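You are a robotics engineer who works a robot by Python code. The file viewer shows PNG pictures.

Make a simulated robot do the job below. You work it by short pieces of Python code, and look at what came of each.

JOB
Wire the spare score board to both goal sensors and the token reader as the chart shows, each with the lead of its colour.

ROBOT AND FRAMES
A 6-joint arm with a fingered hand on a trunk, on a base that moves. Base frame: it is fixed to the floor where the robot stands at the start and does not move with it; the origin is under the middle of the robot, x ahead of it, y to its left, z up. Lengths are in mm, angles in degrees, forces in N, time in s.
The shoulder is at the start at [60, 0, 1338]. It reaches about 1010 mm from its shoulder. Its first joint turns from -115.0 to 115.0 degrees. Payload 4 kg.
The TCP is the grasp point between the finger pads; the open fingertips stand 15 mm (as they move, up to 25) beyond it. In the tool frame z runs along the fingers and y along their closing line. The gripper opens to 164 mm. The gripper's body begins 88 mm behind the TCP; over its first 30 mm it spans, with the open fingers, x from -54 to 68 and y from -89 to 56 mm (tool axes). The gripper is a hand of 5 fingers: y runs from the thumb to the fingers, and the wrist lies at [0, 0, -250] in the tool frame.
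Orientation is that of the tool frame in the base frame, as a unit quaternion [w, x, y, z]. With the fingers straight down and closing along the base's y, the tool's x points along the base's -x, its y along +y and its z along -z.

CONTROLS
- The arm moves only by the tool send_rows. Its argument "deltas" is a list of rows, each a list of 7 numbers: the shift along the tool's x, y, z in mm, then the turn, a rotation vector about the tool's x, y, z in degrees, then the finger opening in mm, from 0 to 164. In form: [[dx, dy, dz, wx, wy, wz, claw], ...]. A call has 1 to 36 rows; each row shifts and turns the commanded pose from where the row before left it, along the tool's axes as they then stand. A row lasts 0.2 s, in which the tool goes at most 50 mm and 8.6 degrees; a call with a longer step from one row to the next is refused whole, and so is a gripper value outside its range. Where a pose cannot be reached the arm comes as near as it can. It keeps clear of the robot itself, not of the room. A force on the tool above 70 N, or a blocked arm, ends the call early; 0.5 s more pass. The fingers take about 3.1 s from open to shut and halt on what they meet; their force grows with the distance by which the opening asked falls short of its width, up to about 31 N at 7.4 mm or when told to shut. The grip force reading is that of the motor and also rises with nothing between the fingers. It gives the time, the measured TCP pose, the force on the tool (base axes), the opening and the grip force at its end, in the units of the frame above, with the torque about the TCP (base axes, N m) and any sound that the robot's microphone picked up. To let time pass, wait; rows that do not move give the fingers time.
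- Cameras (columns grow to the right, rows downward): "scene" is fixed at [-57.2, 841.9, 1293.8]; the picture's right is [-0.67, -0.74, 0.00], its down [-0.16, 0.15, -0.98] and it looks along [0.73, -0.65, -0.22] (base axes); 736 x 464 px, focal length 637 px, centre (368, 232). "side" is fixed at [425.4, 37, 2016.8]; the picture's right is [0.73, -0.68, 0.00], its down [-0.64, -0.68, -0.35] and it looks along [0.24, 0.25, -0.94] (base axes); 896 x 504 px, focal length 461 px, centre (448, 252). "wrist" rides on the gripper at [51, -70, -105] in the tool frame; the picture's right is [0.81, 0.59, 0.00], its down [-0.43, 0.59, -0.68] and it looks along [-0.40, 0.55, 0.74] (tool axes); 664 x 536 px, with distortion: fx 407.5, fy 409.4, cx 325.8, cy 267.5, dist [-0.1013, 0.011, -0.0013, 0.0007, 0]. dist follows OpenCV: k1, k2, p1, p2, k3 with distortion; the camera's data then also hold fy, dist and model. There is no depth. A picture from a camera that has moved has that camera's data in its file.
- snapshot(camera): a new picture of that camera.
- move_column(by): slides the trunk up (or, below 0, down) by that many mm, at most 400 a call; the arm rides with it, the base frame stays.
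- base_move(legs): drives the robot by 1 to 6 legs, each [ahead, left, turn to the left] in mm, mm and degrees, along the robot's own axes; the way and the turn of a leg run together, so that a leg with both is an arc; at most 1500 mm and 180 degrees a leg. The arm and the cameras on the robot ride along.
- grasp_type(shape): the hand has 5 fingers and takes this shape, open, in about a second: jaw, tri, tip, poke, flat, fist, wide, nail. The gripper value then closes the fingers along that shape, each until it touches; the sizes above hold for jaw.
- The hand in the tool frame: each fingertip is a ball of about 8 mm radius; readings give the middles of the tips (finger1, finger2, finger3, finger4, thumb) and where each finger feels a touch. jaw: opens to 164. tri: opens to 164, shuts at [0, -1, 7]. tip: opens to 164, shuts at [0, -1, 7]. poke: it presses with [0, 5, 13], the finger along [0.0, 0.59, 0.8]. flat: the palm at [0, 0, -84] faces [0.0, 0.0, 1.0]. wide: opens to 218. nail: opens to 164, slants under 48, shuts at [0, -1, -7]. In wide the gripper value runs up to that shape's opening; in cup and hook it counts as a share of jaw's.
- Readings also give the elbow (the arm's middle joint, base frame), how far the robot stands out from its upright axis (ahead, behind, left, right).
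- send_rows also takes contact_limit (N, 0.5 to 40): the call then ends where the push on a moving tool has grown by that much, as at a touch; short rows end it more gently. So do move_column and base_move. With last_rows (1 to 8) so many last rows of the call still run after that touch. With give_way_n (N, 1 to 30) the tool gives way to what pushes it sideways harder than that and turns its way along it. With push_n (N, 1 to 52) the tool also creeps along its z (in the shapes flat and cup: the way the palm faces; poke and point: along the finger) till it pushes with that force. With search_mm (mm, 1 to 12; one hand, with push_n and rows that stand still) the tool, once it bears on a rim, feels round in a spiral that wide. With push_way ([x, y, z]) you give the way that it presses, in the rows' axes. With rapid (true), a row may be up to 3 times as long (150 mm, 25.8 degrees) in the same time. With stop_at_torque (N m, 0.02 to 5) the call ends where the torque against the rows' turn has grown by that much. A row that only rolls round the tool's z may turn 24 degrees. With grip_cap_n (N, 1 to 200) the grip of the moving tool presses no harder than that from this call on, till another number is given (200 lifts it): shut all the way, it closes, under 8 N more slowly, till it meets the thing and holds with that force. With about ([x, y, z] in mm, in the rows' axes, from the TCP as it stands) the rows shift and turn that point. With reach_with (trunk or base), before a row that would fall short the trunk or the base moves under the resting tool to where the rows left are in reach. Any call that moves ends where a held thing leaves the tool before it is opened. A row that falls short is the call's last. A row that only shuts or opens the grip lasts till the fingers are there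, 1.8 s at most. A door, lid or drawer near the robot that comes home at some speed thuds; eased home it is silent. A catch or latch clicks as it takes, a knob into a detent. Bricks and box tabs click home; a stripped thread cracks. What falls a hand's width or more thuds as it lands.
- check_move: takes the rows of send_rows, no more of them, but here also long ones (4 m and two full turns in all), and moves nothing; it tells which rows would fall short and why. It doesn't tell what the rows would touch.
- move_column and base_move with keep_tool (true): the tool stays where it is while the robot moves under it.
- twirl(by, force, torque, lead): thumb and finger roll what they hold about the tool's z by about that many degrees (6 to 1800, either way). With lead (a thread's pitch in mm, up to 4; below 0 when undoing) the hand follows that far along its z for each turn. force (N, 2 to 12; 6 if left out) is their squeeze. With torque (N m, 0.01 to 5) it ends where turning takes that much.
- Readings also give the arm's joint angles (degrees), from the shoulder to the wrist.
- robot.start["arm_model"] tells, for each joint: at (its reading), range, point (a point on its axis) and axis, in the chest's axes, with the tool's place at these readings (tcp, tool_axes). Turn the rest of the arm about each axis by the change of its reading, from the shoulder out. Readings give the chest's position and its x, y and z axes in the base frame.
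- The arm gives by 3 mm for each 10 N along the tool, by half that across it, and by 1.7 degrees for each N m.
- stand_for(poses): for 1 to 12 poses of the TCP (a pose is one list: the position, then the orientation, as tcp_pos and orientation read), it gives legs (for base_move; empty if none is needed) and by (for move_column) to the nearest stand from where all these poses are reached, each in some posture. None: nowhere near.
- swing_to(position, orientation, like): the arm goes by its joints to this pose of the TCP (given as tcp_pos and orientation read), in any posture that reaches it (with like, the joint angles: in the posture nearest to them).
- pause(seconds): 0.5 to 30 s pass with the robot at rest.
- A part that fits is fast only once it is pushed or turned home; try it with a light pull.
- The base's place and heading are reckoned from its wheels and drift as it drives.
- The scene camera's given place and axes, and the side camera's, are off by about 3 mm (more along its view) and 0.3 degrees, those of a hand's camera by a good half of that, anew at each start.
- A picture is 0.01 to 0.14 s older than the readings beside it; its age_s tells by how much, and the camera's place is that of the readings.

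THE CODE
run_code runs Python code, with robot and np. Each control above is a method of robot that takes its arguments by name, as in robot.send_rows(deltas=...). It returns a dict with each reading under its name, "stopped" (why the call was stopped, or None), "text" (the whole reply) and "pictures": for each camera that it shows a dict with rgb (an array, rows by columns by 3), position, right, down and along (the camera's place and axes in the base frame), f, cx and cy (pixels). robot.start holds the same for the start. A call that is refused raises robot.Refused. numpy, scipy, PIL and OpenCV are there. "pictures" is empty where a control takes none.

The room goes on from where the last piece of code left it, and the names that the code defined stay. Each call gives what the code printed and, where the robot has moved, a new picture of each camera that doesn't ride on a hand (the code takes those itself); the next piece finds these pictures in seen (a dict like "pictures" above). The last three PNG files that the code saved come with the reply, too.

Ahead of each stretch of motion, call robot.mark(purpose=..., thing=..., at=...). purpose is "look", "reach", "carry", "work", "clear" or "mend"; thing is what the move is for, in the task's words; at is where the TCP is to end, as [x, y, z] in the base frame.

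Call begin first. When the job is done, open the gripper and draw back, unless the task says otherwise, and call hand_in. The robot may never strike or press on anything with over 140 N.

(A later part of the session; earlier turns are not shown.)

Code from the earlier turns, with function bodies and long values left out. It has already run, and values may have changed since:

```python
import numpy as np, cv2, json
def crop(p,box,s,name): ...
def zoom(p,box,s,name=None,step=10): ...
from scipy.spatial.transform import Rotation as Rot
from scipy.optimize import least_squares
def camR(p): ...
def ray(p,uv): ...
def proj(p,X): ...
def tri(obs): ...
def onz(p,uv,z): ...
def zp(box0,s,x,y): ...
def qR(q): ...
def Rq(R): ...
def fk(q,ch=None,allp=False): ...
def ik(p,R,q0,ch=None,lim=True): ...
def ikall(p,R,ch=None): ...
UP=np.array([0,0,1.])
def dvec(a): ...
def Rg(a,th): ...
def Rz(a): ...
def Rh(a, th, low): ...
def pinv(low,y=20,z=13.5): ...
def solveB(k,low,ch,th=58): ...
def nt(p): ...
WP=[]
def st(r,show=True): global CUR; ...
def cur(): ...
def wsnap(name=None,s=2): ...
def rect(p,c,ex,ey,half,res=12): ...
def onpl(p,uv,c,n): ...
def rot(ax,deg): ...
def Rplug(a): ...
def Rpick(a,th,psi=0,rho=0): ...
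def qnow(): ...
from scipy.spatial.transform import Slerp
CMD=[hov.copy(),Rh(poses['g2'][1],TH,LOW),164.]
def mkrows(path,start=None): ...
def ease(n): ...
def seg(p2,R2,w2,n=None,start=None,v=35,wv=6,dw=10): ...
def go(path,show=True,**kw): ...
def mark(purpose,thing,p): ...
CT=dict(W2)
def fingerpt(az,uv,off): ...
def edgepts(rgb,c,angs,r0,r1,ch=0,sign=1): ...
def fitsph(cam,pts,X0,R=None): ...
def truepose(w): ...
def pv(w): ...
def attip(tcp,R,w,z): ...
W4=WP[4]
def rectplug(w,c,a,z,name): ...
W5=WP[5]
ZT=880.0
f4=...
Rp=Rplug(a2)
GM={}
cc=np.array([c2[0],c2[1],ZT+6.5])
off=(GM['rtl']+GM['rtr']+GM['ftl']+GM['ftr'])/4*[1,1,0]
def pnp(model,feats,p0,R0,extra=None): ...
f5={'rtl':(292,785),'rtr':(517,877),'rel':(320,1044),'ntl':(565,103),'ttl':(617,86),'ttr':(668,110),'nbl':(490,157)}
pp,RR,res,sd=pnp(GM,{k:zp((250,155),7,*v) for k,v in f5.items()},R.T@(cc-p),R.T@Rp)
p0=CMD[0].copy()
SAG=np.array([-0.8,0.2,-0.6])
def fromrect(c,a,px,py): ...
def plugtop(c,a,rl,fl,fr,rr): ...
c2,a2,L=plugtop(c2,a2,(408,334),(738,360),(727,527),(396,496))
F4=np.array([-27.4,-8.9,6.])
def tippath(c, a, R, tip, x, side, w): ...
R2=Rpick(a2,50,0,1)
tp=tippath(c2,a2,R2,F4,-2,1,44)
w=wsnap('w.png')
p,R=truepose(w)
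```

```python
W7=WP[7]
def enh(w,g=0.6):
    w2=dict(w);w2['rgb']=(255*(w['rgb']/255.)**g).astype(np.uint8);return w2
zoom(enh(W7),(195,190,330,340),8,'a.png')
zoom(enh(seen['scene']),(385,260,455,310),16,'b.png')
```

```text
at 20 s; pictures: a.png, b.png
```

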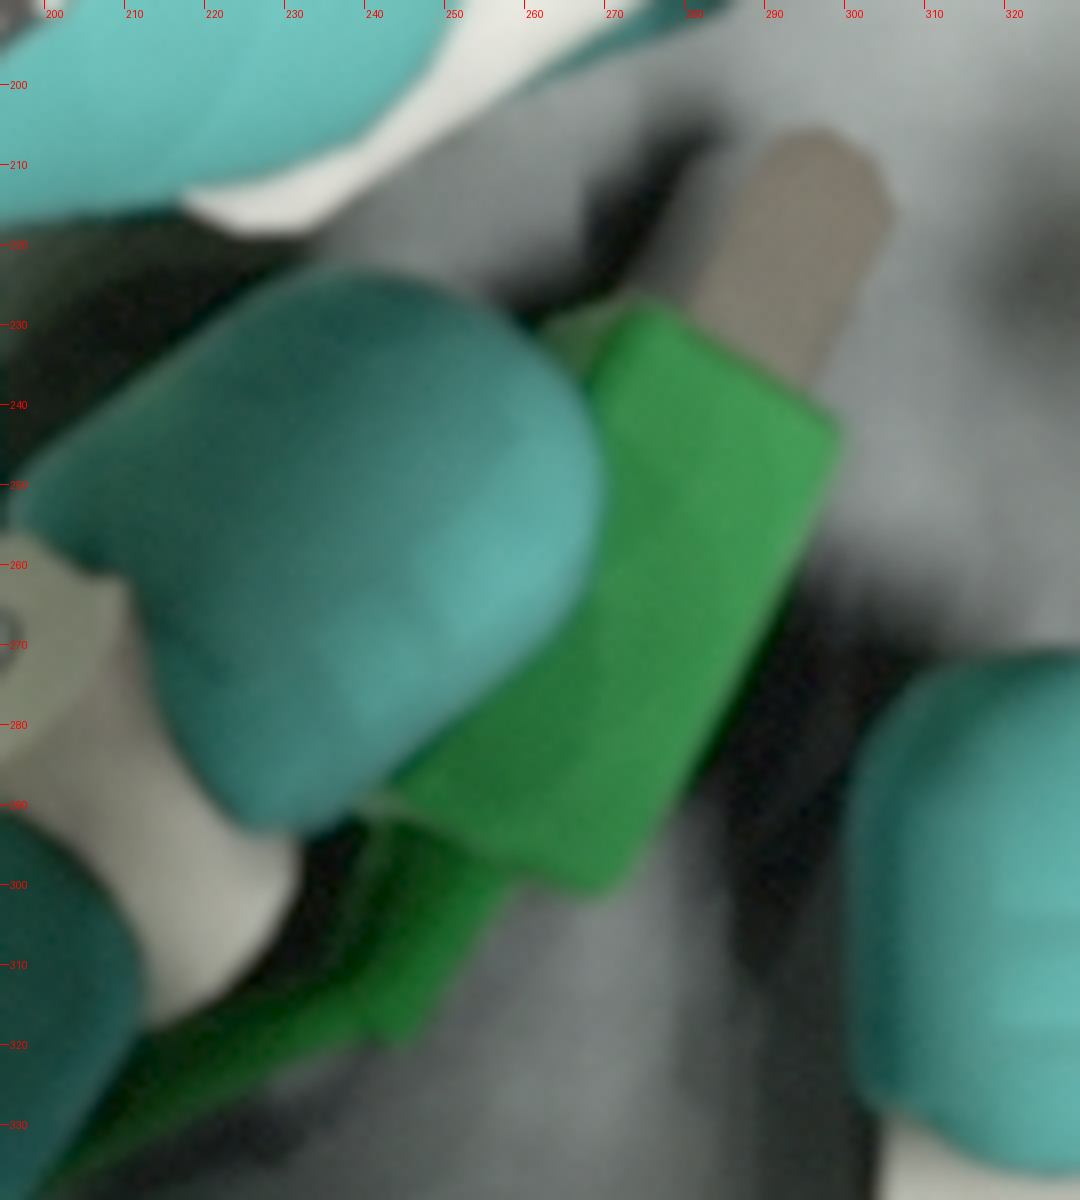

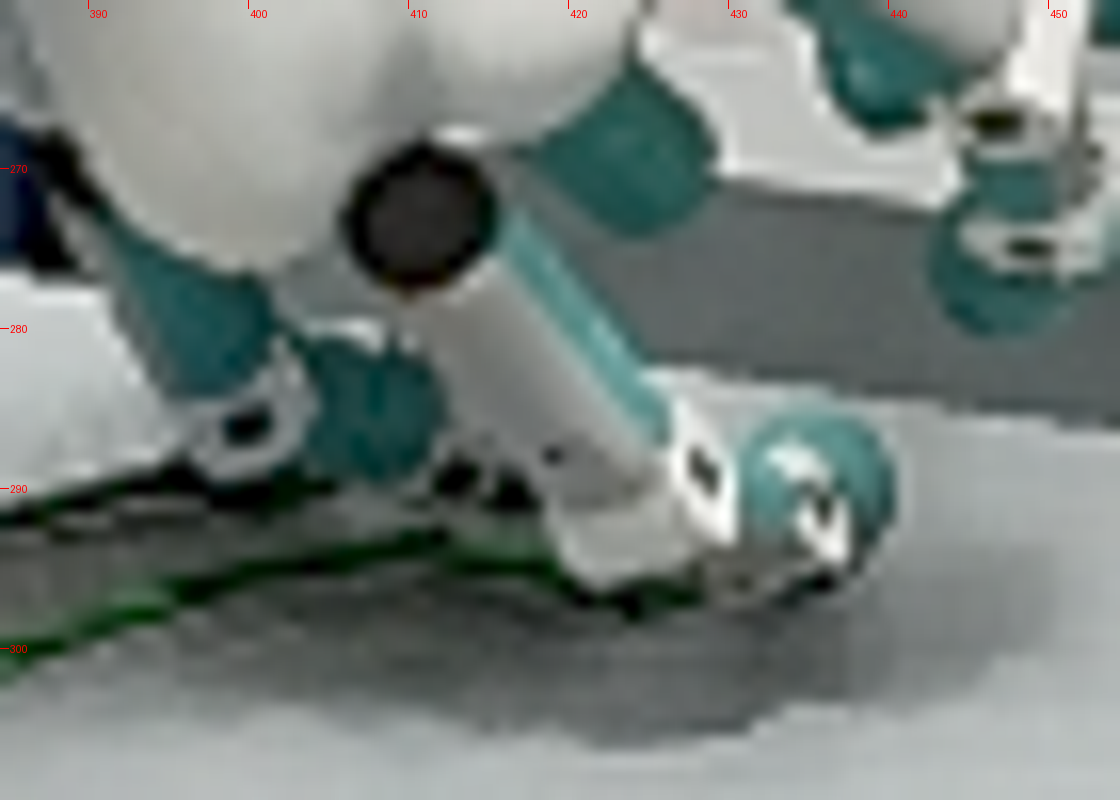

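```python
c2,a2,L=plugtop(c2,a2,(374,502),(706,516),(700,680),(370,662));print(c2,a2,L)
F4=np.array([-28.2,-9.4,6.7]);SAG=np.array([-0.9,0.3,-0.75])
def tipat(c,a,x,y,z): return np.array([c[0],c[1],ZT+z])+dvec(a)*x+dvec(a+90)*y
def tc(q,R,tip): return q-R@tip-SAG
mark('work','green lead, first plug',tc(tipat(c2,a2,-1,4.5,20.5),R2,F4))
r=go([(tc(tipat(c2,a2,-1,11,23),R2,F4),R2,44),(tc(tipat(c2,a2,-1,7,24.5),R2,F4),R2,44),(tc(tipat(c2,a2,-1,4.5,24.5),R2,F4),R2,44)]+[(tc(tipat(c2,a2,-1,4.5,24.5-0.7*i),R2,F4),R2,44) for i in range(1,10)],contact_limit=1.8)
w=wsnap('w.png');p,R=truepose(w)
def inplug(X,c,a): return Rplug(a).T@(X-np.array([c[0],c[1],ZT]))
print('f4',inplug(p+R@w['tips'][3],c2,a2),inplug(p+R@F4,c2,a2), r.get('touch'))
if r.get('touch') and r['touch'][3] is not None: print('touch',inplug(p+R@np.array(r['touch'][3]),c2,a2))
rectplug(w,c2,a2,893,'b.png')
```

```text
[775.   -80.34 886.5 ] -92.04602380260711 27.615540109792448
t 22.7 tcp [764.6, -91.7, 927.3] nt [ 675.87 -369.09  927.3 ] F [0.4, 0.3, 1.9] M [0.03, -0.03, 0.01] w 43.5 gf 0.1 stop stopped in row 9: the force on the tool changed by as much as was asked; the commanded pose now lies on the row's line, as far along as the tool got
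  q [-9.1, 74.8, 0.0, 69.1, 122.5, -63.5, 66.4] chest [92.6, 3.0, 1336.9]
  err [ 1.29 -1.44  5.42] [-0.02 -0.07 -0.2 ] tips [[27.6, -8.9, 5.8], [16.9, 24.0, 6.8], [-16.4, 24.4, 6.2], [-27.3, -9.1, 6.7], [0.4, -30.0, 6.2]]
  >> touch: [-, -, -, [-34.4, -6.8, 11.3], -]
  >> joints allow a turn about the tool's z of: [100.0, -230.0]
  >> stopped in row 9: the force on the tool changed by as much as was asked; the commanded pose now lies on the row's line, as far along as the tool got
wrist pic 8
f4 [-0.77  4.57 22.97] [-1.29  5.1  22.38] [None, None, None, [-34.4, -6.8, 11.3], None]
touch [-2.04  4.37 14.3 ]
2 29.4 0.4 -29.8 903.1
2 25 2.5 -27.1 905.8
3 28.8 -0.8 4.4 902.9
3 25 1.2 2.3 905.3
at 23 s; pictures: scene, side, w.png, b.png
```

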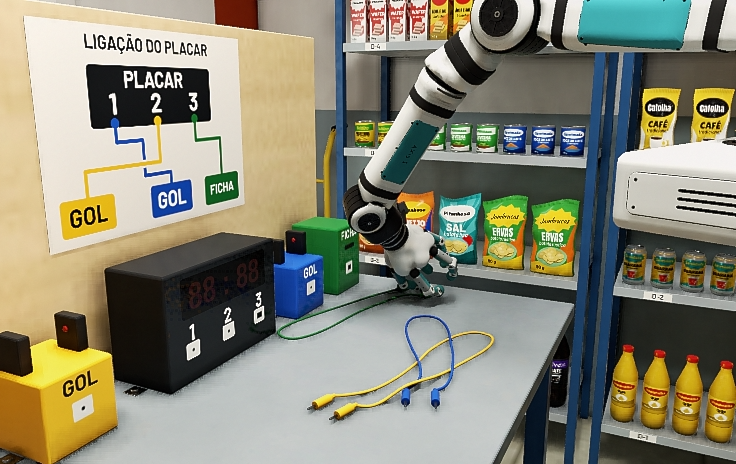

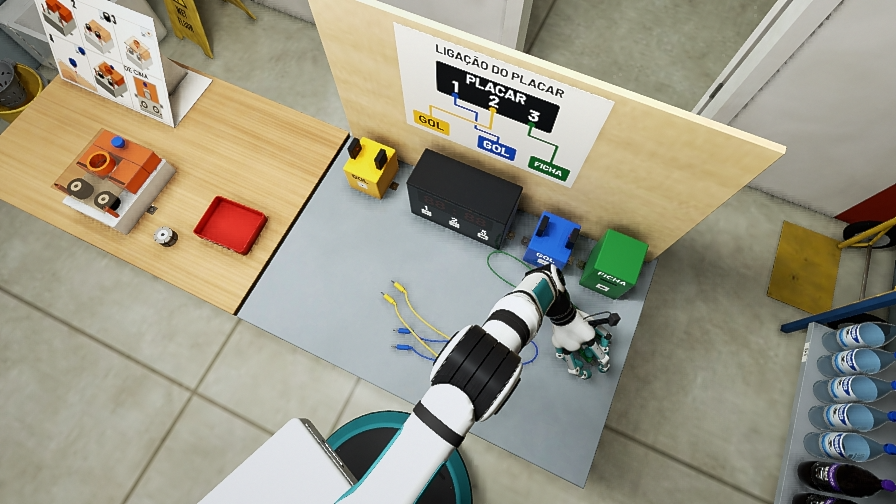

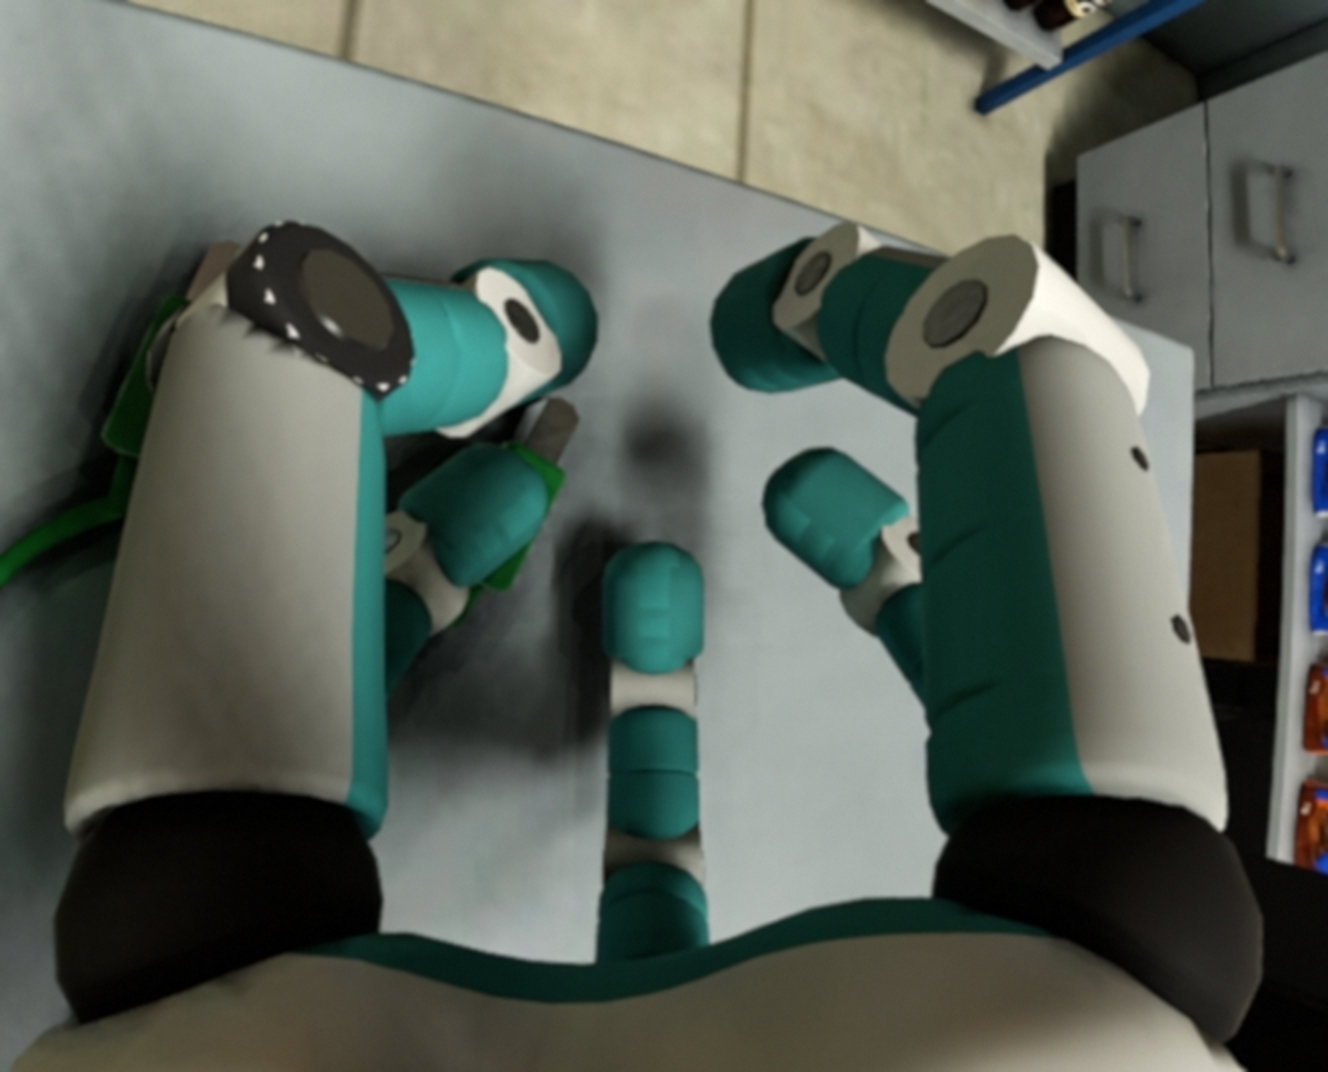

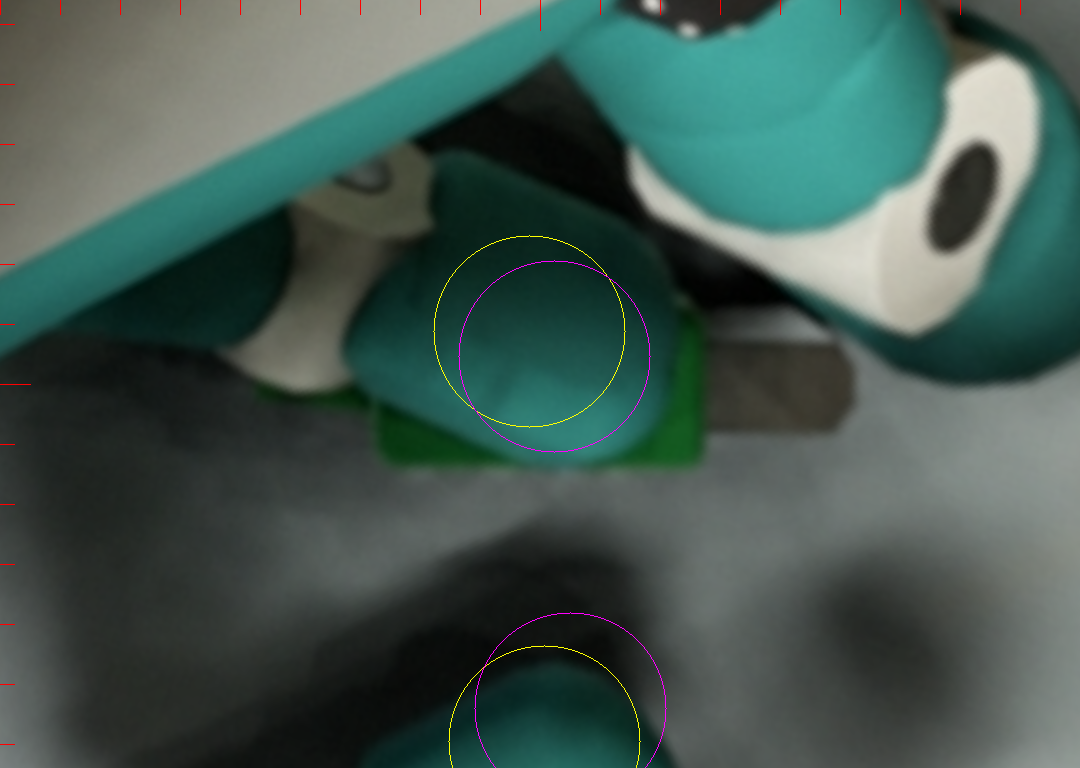

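```python
CMD[:]=[p-SAG-0.3*UP,R2,44]
p0=CMD[0].copy();l=dvec(a2+90)
prof=[(1,-.4),(3,-.2),(5.5,-.1),(8,-.3),(10.5,-.7),(13,-1.2),(15.5,-1.7),(18,-1.5),(20,0),(21,1.5)]
mark('work','green lead, first plug',p0+21*l+1.5*UP)
r=go([(p0+l*y+UP*z,R2,44) for y,z in prof])
w=wsnap('w.png');p,R=truepose(w)
print('f4',inplug(p+R@w['tips'][3],c2,a2))
rectplug(enh(w),c2+13*l,a2,893,'b.png')
```

```text
t 25.1 tcp [785.0, -91.1, 927.1] nt [ 695.03 -376.11  927.1 ] F [-0.9, 0.9, 0.2] M [-0.03, -0.01, -0.03] w 43.8 gf 0.1 stop None
  q [-8.8, 77.4, 0.0, 62.9, 123.7, -65.3, 62.9] chest [92.8, 3.0, 1336.9]
  err [ 0.13 -0.4  -0.15] [-0.06 -0.04 -0.14] tips [[27.6, -8.9, 5.8], [16.9, 24.0, 6.8], [-16.4, 24.4, 6.2], [-29.1, -8.9, 6.4], [0.4, -30.0, 6.2]]
  >> joints allow a turn about the tool's z of: [110.0, -230.0]
wrist pic 9
f4 [-2.3  25.29 23.66]
2 29.4 0.2 -22.3 905.0
2 25 2.4 -19.6 907.6
3 30.4 -1.9 12.7 903.7
3 25 1.1 9.7 907.1
at 25 s; pictures: scene, side, w.png, b.png
```

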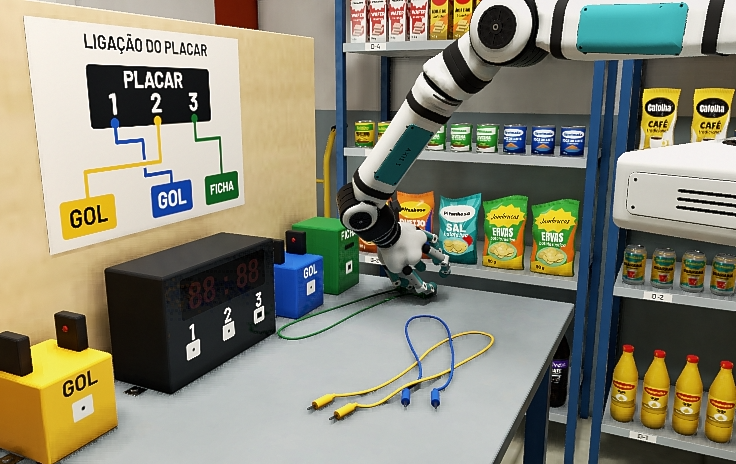

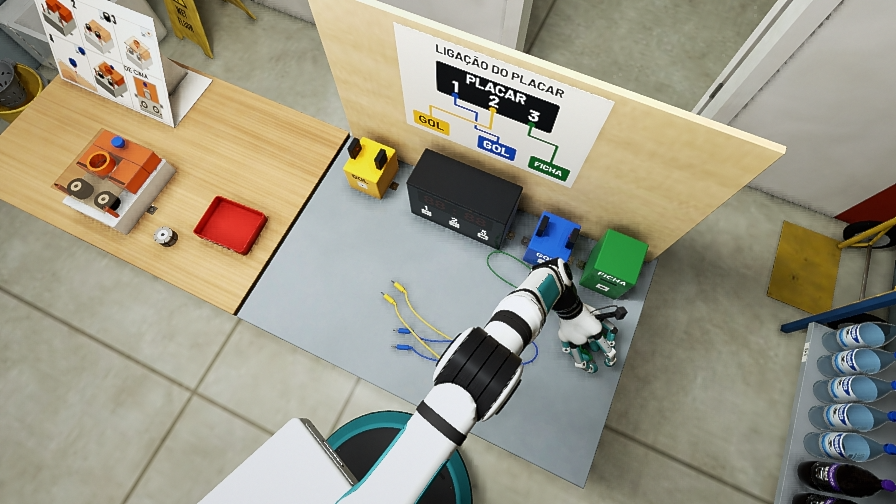

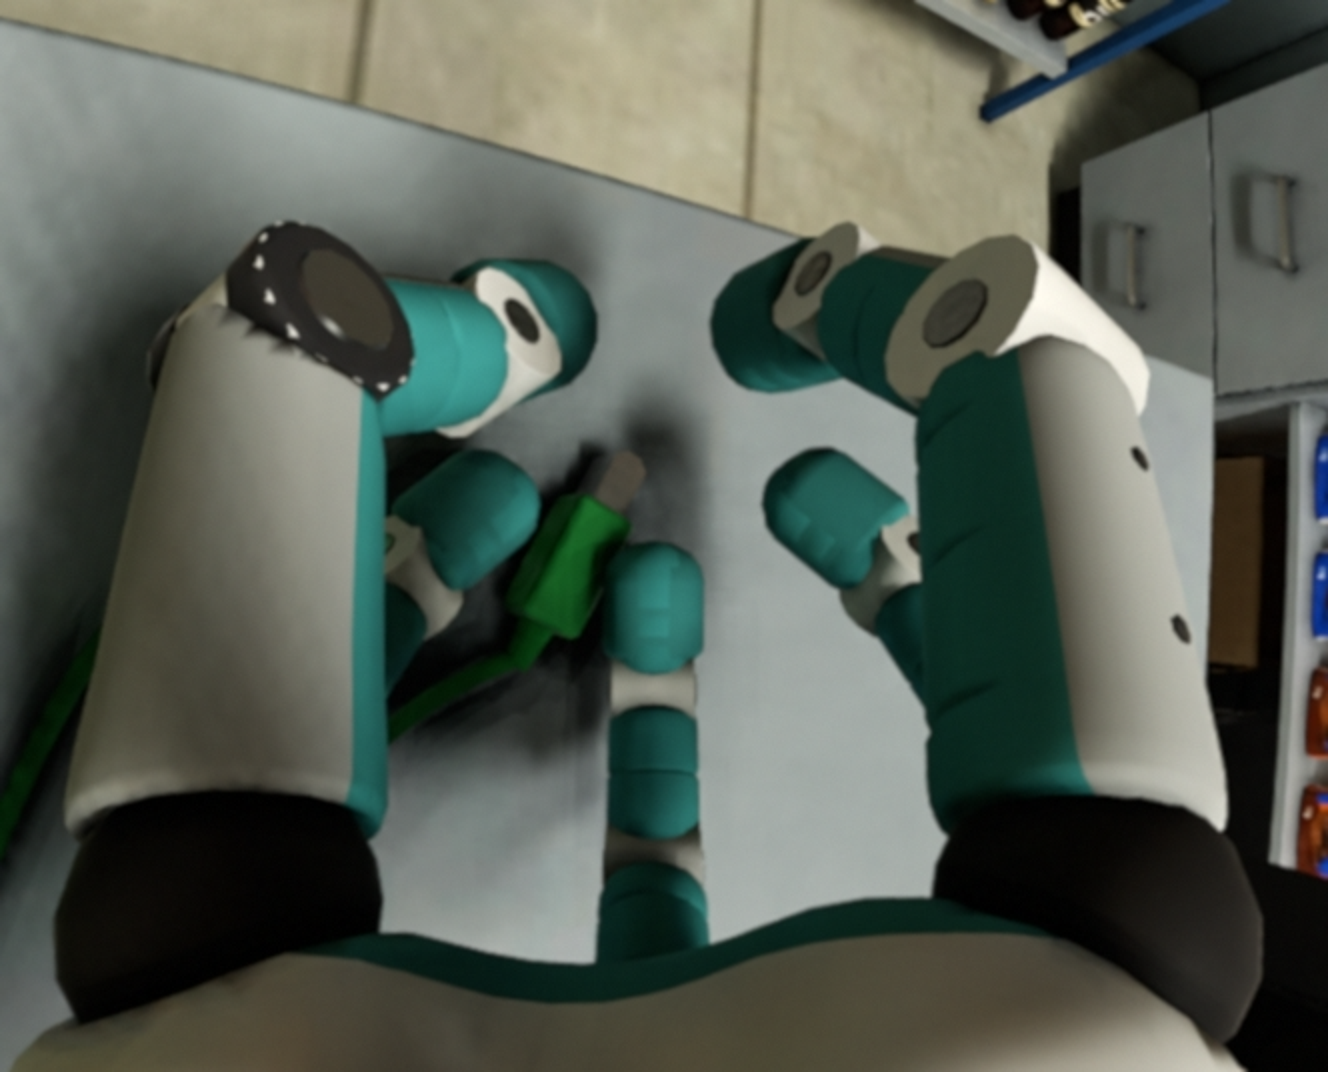

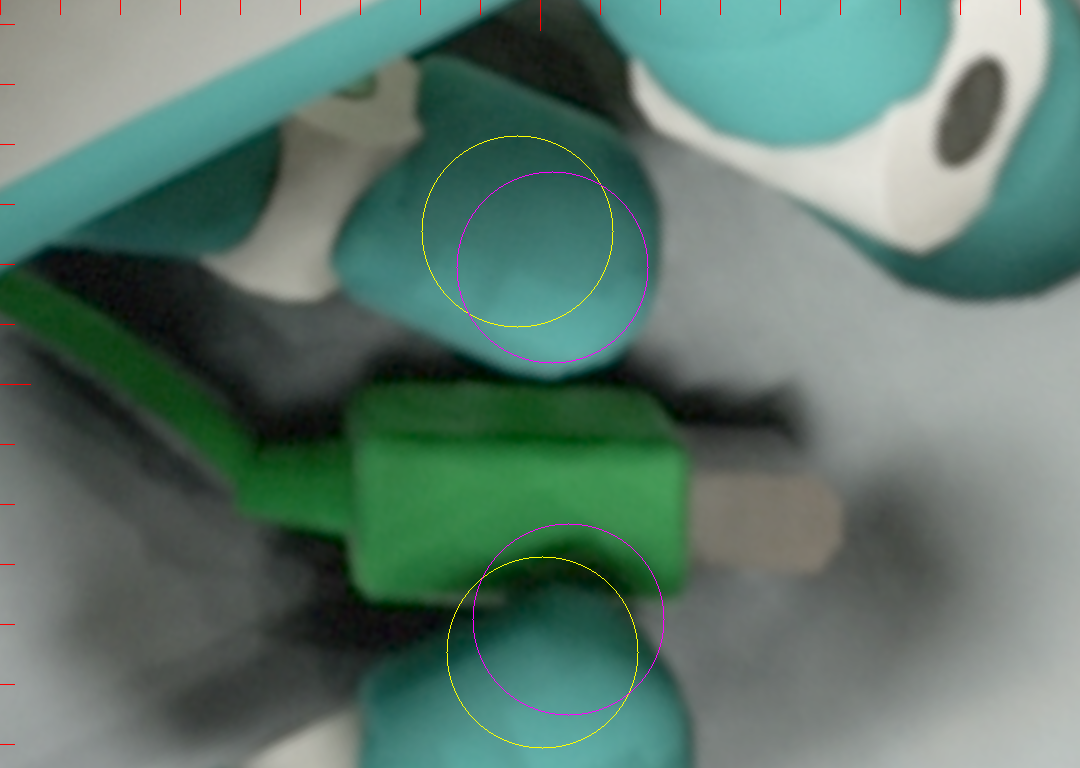

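```python
c2,a2,L=plugtop(c2+13*l,a2,(358,438),(690,440),(686,602),(356,602));print(c2,a2,L)
F3=np.array([-17.2,24.0,6.7])
R2=Rpick(a2,50,0,1)
mark('work','green lead, first plug',tc(tipat(c2,a2,-1,-4.5,22),R2,F3))
r=go([(tc(tipat(c2,a2,-1,-7.5,25),R2,F3),R2,44),(tc(tipat(c2,a2,-1,-4.3,24.5),R2,F3),R2,44)]+[(tc(tipat(c2,a2,-1,-4.3,24.5-0.7*i),R2,F3),R2,44) for i in range(1,10)],contact_limit=3)
w=wsnap();p,R=truepose(w)
print('f3',inplug(p+R@w['tips'][2],c2,a2),inplug(p+R@F3,c2,a2))
if r.get('touch') and r['touch'][2] is not None:
    print('touch',inplug(p+R@np.array(r['touch'][2]),c2,a2))
    CMD[:]=[p-SAG-0.4*UP,R2,44];q0=CMD[0]+R2@F3;l=dvec(a2+90)
    path=[]
    for i,(y,z) in enumerate([(1,-.3),(3,0),(5.5,.3),(8,.4),(10.5,.3),(12.5,0)]):
        Ri=rot(dvec(a2),2*(i+1))@R2;path.append((q0-l*y+UP*z-Ri@F3,Ri,44))
    r=go(path)
    w=wsnap('w.png');p,R=truepose(w)
    print('f3',inplug(p+R@w['tips'][2],c2,a2),inplug(p+R@F3,c2,a2))
    if r.get('touch') and r['touch'][2] is not None: print('touch',inplug(p+R@np.array(r['touch'][2]),c2,a2))
rectplug(enh(w),c2,a2,893,'b.png')
```

```text
[776.68 -78.94 886.5 ] -92.21912230772718 27.58345921421427
t 27.4 tcp [790.1, -89.3, 926.2] nt [ 700.43 -376.33  926.2 ] F [-0.2, 0.0, 2.7] M [0.03, 0.02, 0.01] w 43.8 gf 0.1 stop stopped in row 9: the force on the tool changed by as much as was asked; the commanded pose now lies on the row's line, as far along as the tool got
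  q [-8.7, 80.3, 0.0, 57.0, 126.4, -68.6, 61.2] chest [92.6, 3.0, 1336.9]
  err [-0.72 -0.39  5.04] [ 0.02  0.18 -0.18] tips [[27.6, -8.9, 5.8], [16.2, 23.8, 7.3], [-16.2, 23.9, 6.1], [-29.1, -8.9, 6.4], [0.4, -30.0, 6.2]]
  >> touch: [-, -, [-23.3, 26.6, 11.4], -, -]
  >> joints allow a turn about the tool's z of: [110.0, -230.0]
  >> stopped in row 9: the force on the tool changed by as much as was asked; the commanded pose now lies on the row's line, as far along as the tool got
wrist pic 10
f3 [ 0.22 -4.4  24.28] [ 0.05 -4.21 23.14]
touch [-0.58 -4.97 15.07]
t 29.1 tcp [772.7, -88.9, 929.1] nt [ 684.43 -369.5   929.1 ] F [-0.2, 0.2, 2.5] M [0.02, 0.07, 0.03] w 44.1 gf 0.1 stop None
  q [-9.7, 73.2, 0.0, 72.9, 116.4, -59.9, 81.8] chest [92.4, 3.0, 1336.9]
  err [-0.75  0.33  0.21] [-0.12  0.47  0.08] tips [[27.6, -8.9, 5.8], [16.2, 23.8, 7.3], [-18.6, 26.1, 7.1], [-29.1, -8.9, 6.4], [0.4, -30.0, 6.2]]
  >> touch: [-, -, [-23.6, 23.0, 15.4], -, -]
  >> joints allow a turn about the tool's z of: [90.0, -250.0]
wrist pic 11
f3 [ -1.08 -18.28  20.58] [ -0.13 -17.07  22.61]
touch [  2.83 -12.32  13.32]
2 32.0 -1.5 -18.1 900.7
2 25 2.1 -14.8 905.8
3 30.4 -0.9 17.8 908.5
3 25 2.0 14.1 911.3
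at 29 s; pictures: scene, side, w.png, b.png
```

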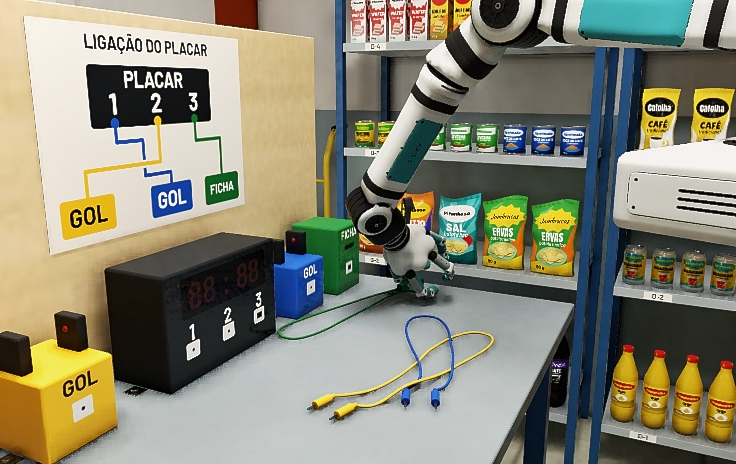

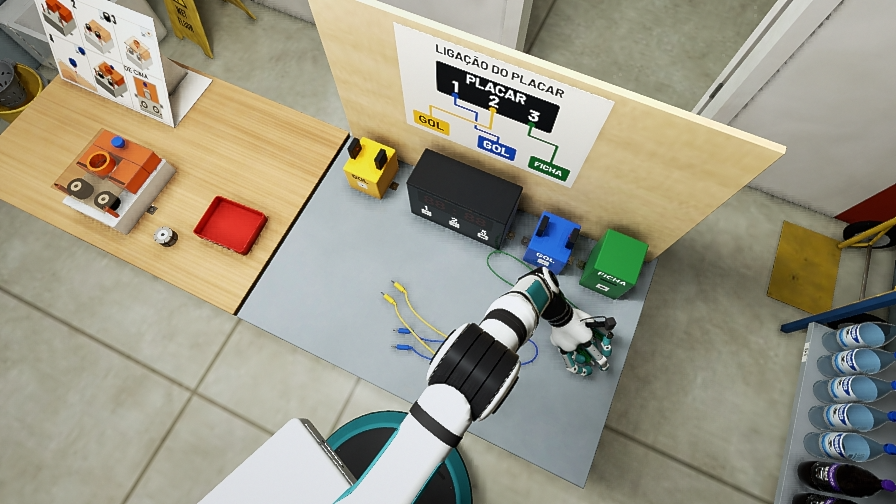

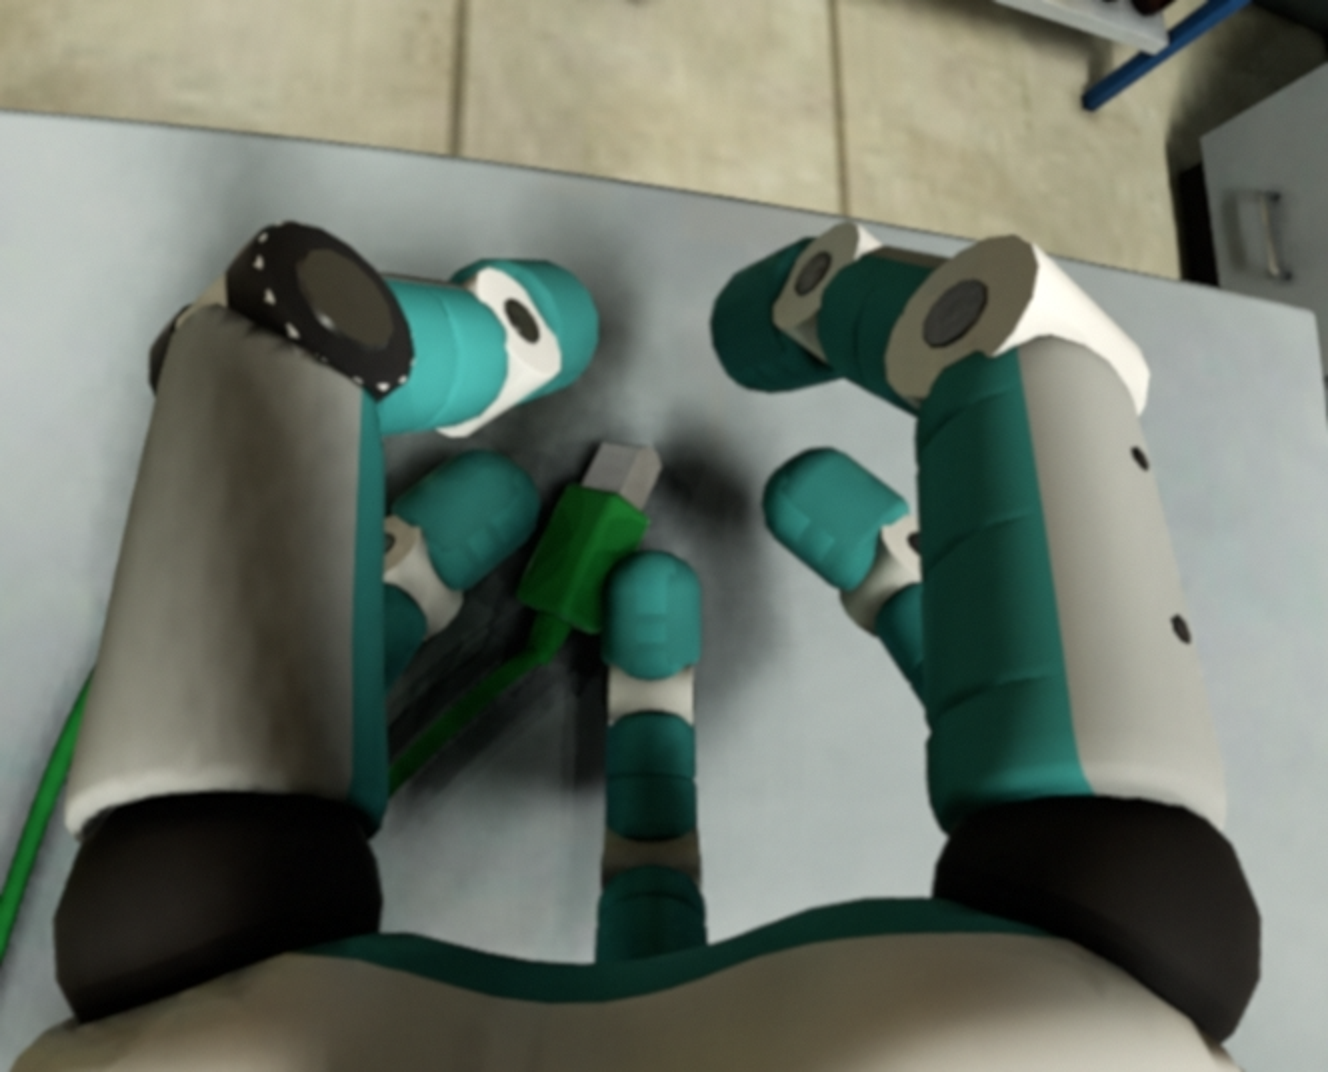

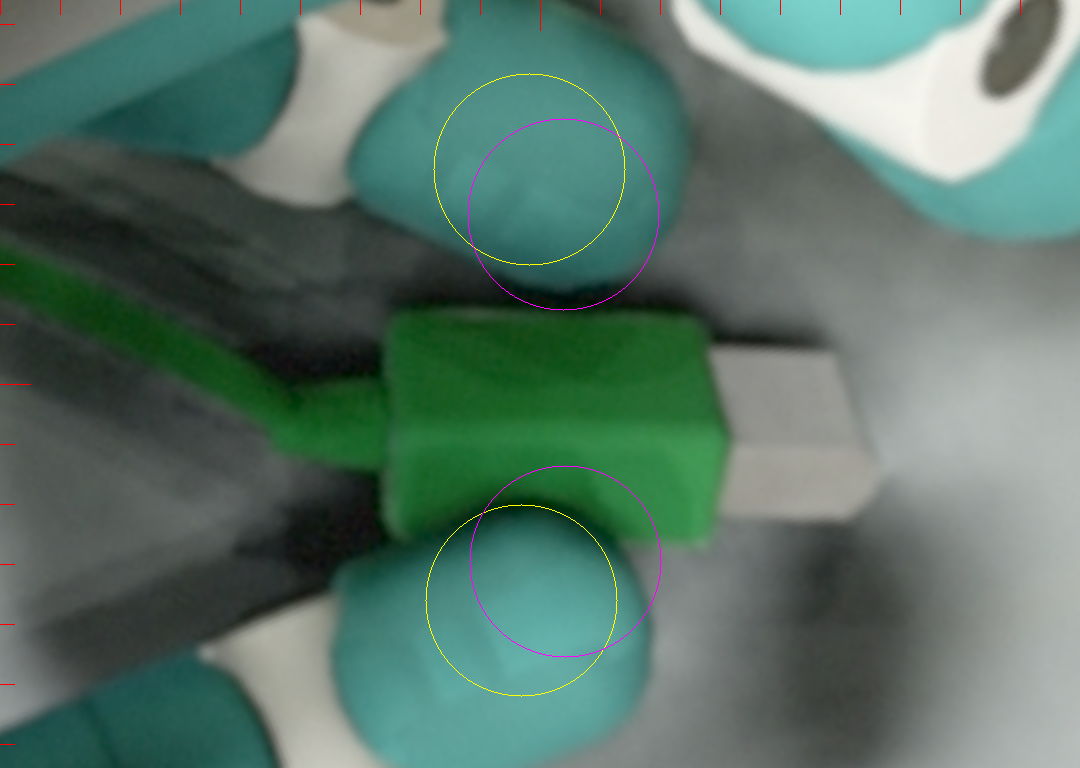

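```python
R3=CMD[1].copy();q0=CMD[0]+R3@F3
path=[]
for i,ph in enumerate([30,37,44,51,57,62]):
    y=14.3*(np.sin(np.radians(ph))-np.sin(np.radians(24)));z=14.3*(np.cos(np.radians(ph))-np.cos(np.radians(24)))
    Ri=rot(dvec(a2),1.0*(i+1))@R3;path.append((q0-l*y*0.85+UP*z-Ri@F3,Ri,44))
mark('work','green lead, first plug',path[-1][0])
r=go(path)
w=wsnap('w.png');p,R=truepose(w)
print('f3',inplug(p+R@w['tips'][2],c2,a2),inplug(p+R@F3,c2,a2))
if r.get('touch') and r['touch'][2] is not None: print('touch',inplug(p+R@np.array(r['touch'][2]),c2,a2))
rectplug(enh(w),c2,a2,893,'b.png')
```

```text
t 30.7 tcp [764.9, -88.8, 924.5] nt [ 677.22 -366.51  924.5 ] F [-0.3, 1.0, 0.2] M [0.02, 0.02, 0.03] w 43.6 gf 0.0 stop None
  q [-10.1, 71.9, 0.0, 78.3, 110.2, -57.0, 93.5] chest [92.6, 3.1, 1336.9]
  err [-0.03  0.1   0.75] [-0.03  0.04 -0.08] tips [[27.6, -8.9, 5.8], [16.2, 23.8, 7.3], [-18.4, 24.1, 6.1], [-29.1, -8.9, 6.4], [0.4, -30.0, 6.2]]
  >> joints allow a turn about the tool's z of: [80.0, -260.0]
wrist pic 12
f3 [ -2.07 -23.53  15.3 ] [ -0.86 -23.94  15.71]
2 30.3 -1.3 -24.1 895.1
2 25 1.4 -22.0 899.1
3 30.4 -1.4 10.1 905.4
3 25 1.5 6.1 907.7
at 31 s; pictures: scene, side, w.png, b.png
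```

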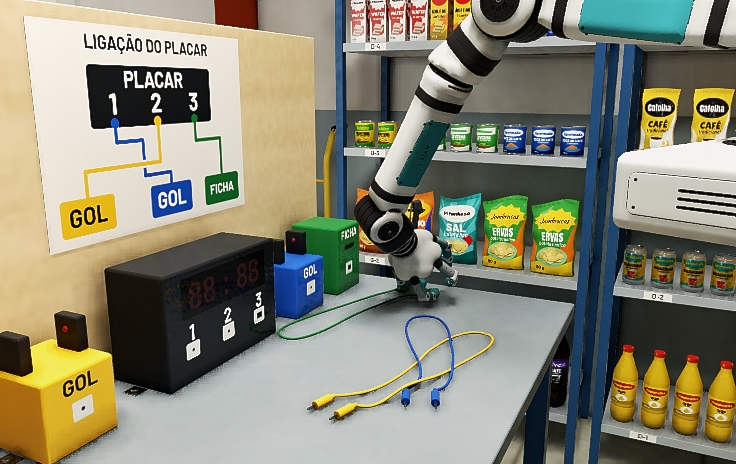

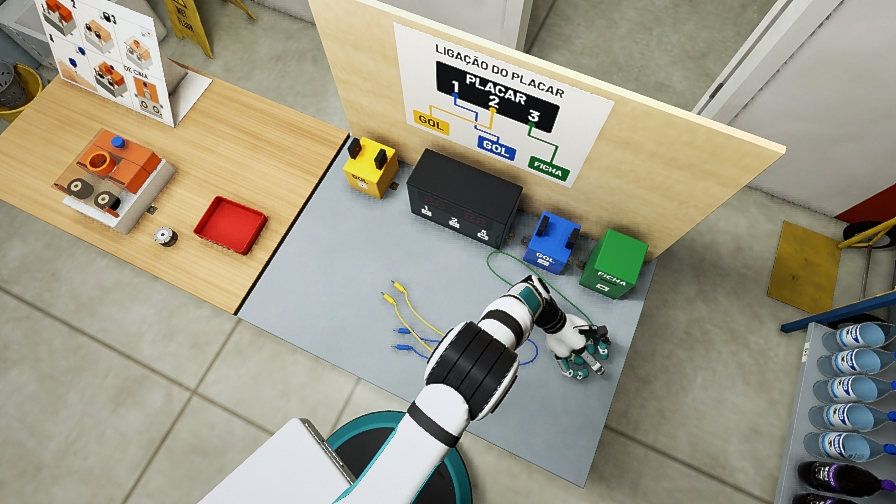

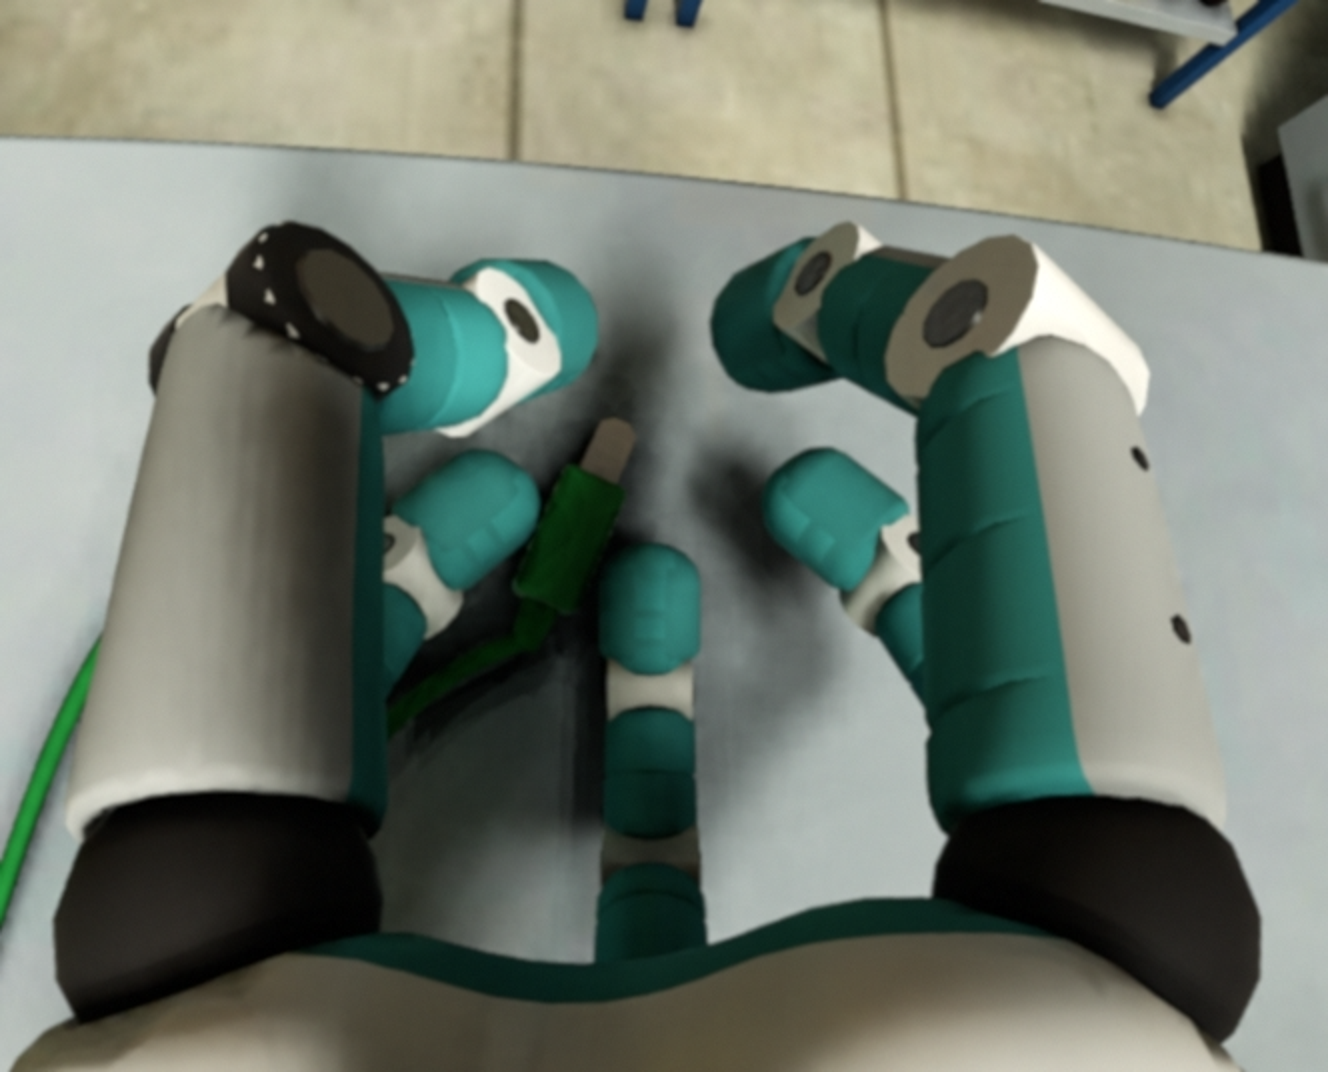

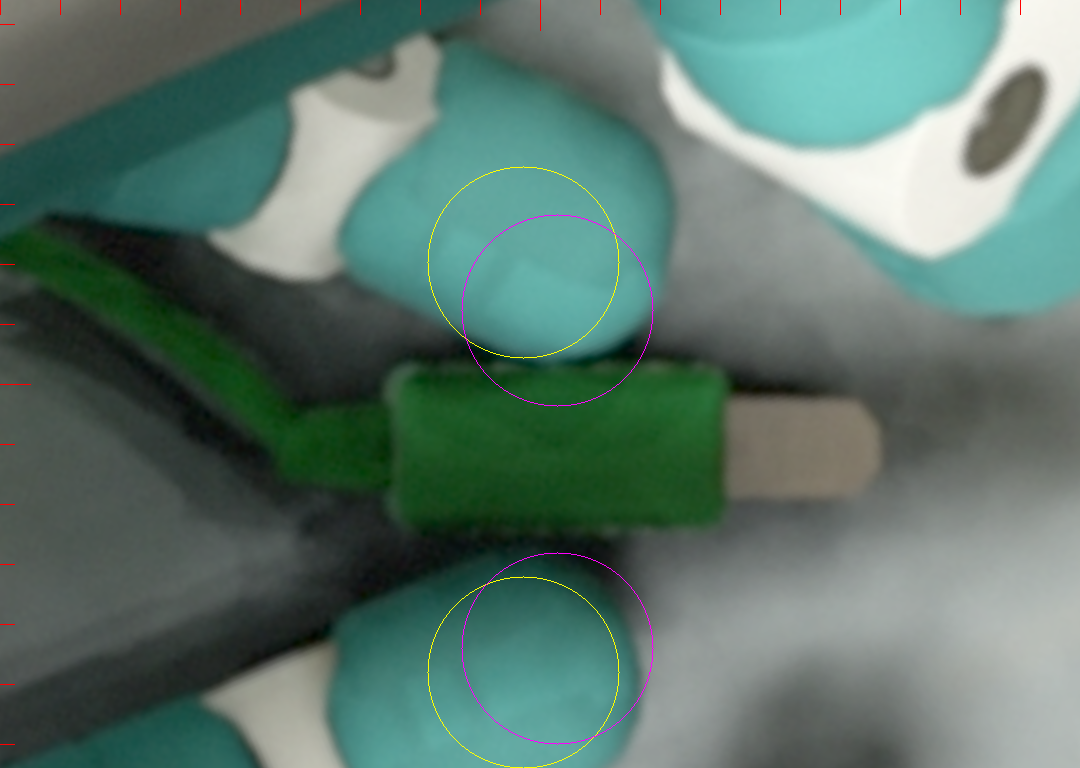

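```python
c2,a2,L=plugtop(c2,a2,(392,366),(728,368),(726,526),(392,528));print(c2,a2,L)
Rs=Rpick(a2,42,0,12);Ra=CMD[1].copy();qa=CMD[0]+Ra@F3
sl=Slerp([0,1],Rot.from_matrix([Ra,Rs]));qb=tipat(c2,a2,-1,-3.7,25.0)-SAG
path=[]
for s in ease(7):
    Ri=sl(min(s,1)).as_matrix();q=qa+(qb-qa)*s**1.6;q[2]=qa[2]+(qb[2]-qa[2])*min(1,s*1.8)+1.5*np.sin(np.pi*s)
    path.append((q-Ri@F3,Ri,44))
mark('mend','green lead, first plug',path[-1][0]-3*UP)
r=go(path,show=False)
r=go([(path[-1][0]-0.7*i*UP,Rs,44) for i in range(1,9)],contact_limit=3)
w=wsnap();p,R=truepose(w)
def rep(i,tip):
    print('tip',inplug(p+R@w['tips'][i],c2,a2),inplug(p+R@tip,c2,a2))
    if r.get('touch') and r['touch'][i] is not None: print('touch',inplug(p+R@np.array(r['touch'][i]),c2,a2))
rep(2,F3)
if r.get('touch') and r['touch'][2] is not None:
    CMD[:]=[p-SAG-0.4*UP,Rs,44];q0=CMD[0]+Rs@F3;l=dvec(a2+90)
    def ball(ph): 
        s,c=np.sin(np.radians(ph)),np.cos(np.radians(ph));return np.array([-2.8*c+23*s,2.8*s+23*c])
    path=[]
    for ph in[2,6,11,16,21,26,31,36,41,46,50,52]:
        y,z=ball(ph)-ball(0)
        if ph>25: y0=(ball(25)-ball(0))[0];y=y0+0.35*(y-y0)
        Ri=rot(dvec(a2),ph)@Rs;path.append((q0-l*y+UP*(z-0.4)-Ri@F3,Ri,44))
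    mark('work','green lead, first plug',path[-1][0])
    r=go(path)
    w=wsnap('w.png');p,R=truepose(w);rep(2,F3)
rectplug(enh(w),c2,a2,893,'b.png')
```

```text
[771.37 -80.36 886.5 ] -92.21912230772728 27.91666666666668
t 34.4 tcp [790.2, -92.5, 920.6] nt [ 699.34 -379.34  920.6 ] F [-0.6, -1.2, 2.9] M [0.02, 0.09, 0.0] w 43.9 gf 0.0 stop stopped in row 7: the force on the tool changed by as much as was asked; the commanded pose now lies on the row's line, as far along as the tool got
  q [-5.8, 83.5, 0.0, 47.3, 138.2, -73.2, 42.8] chest [92.6, 1.7, 1338.5]
  err [0.64 1.02 3.66] [0.17 0.02 0.  ] tips [[27.6, -8.9, 5.8], [16.2, 23.8, 7.3], [-16.1, 24.0, 5.6], [-29.1, -8.9, 6.4], [0.4, -30.0, 6.2]]
  >> touch: [-, -, [-22.4, 24.3, 12.1], -, -]
  >> joints allow a turn about the tool's z of: [130.0, -210.0]
  >> stopped in row 7: the force on the tool changed by as much as was asked; the commanded pose now lies on the row's line, as far along as the tool got
wrist pic 13
tip [-1.67 -3.97 24.73] [-1.72 -3.95 23.18]
touch [-1.89 -4.2  15.68]
t 37.2 tcp [754.0, -90.0, 924.2] nt [ 666.66 -363.58  924.2 ] F [-0.2, -0.5, 0.1] M [0.0, -0.04, 0.0] w 43.9 gf 0.1 stop None
  q [-9.1, 66.6, 0.0, 96.2, 78.6, -49.8, 139.1] chest [92.2, 2.5, 1337.8]
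  err [-0.68  1.51  0.53] [ 0.2  -0.   -0.05] tips [[27.6, -8.9, 5.8], [16.2, 23.8, 7.3], [-18.3, 25.2, 7.3], [-29.1, -8.9, 6.4], [0.4, -30.0, 6.2]]
  >> joints allow a turn about the tool's z of: [30.0, -310.0]
wrist pic 14
tip [ -4.09 -16.69  13.49] [ -3.43 -16.97  15.07]
2 31.1 -4.5 -17.0 893.8
2 25 -0.8 -16.3 898.7
3 30.4 -3.9 10.5 917.4
3 25 -0.6 6.2 917.6
at 37 s; pictures: scene, side, w.png, b.png
```

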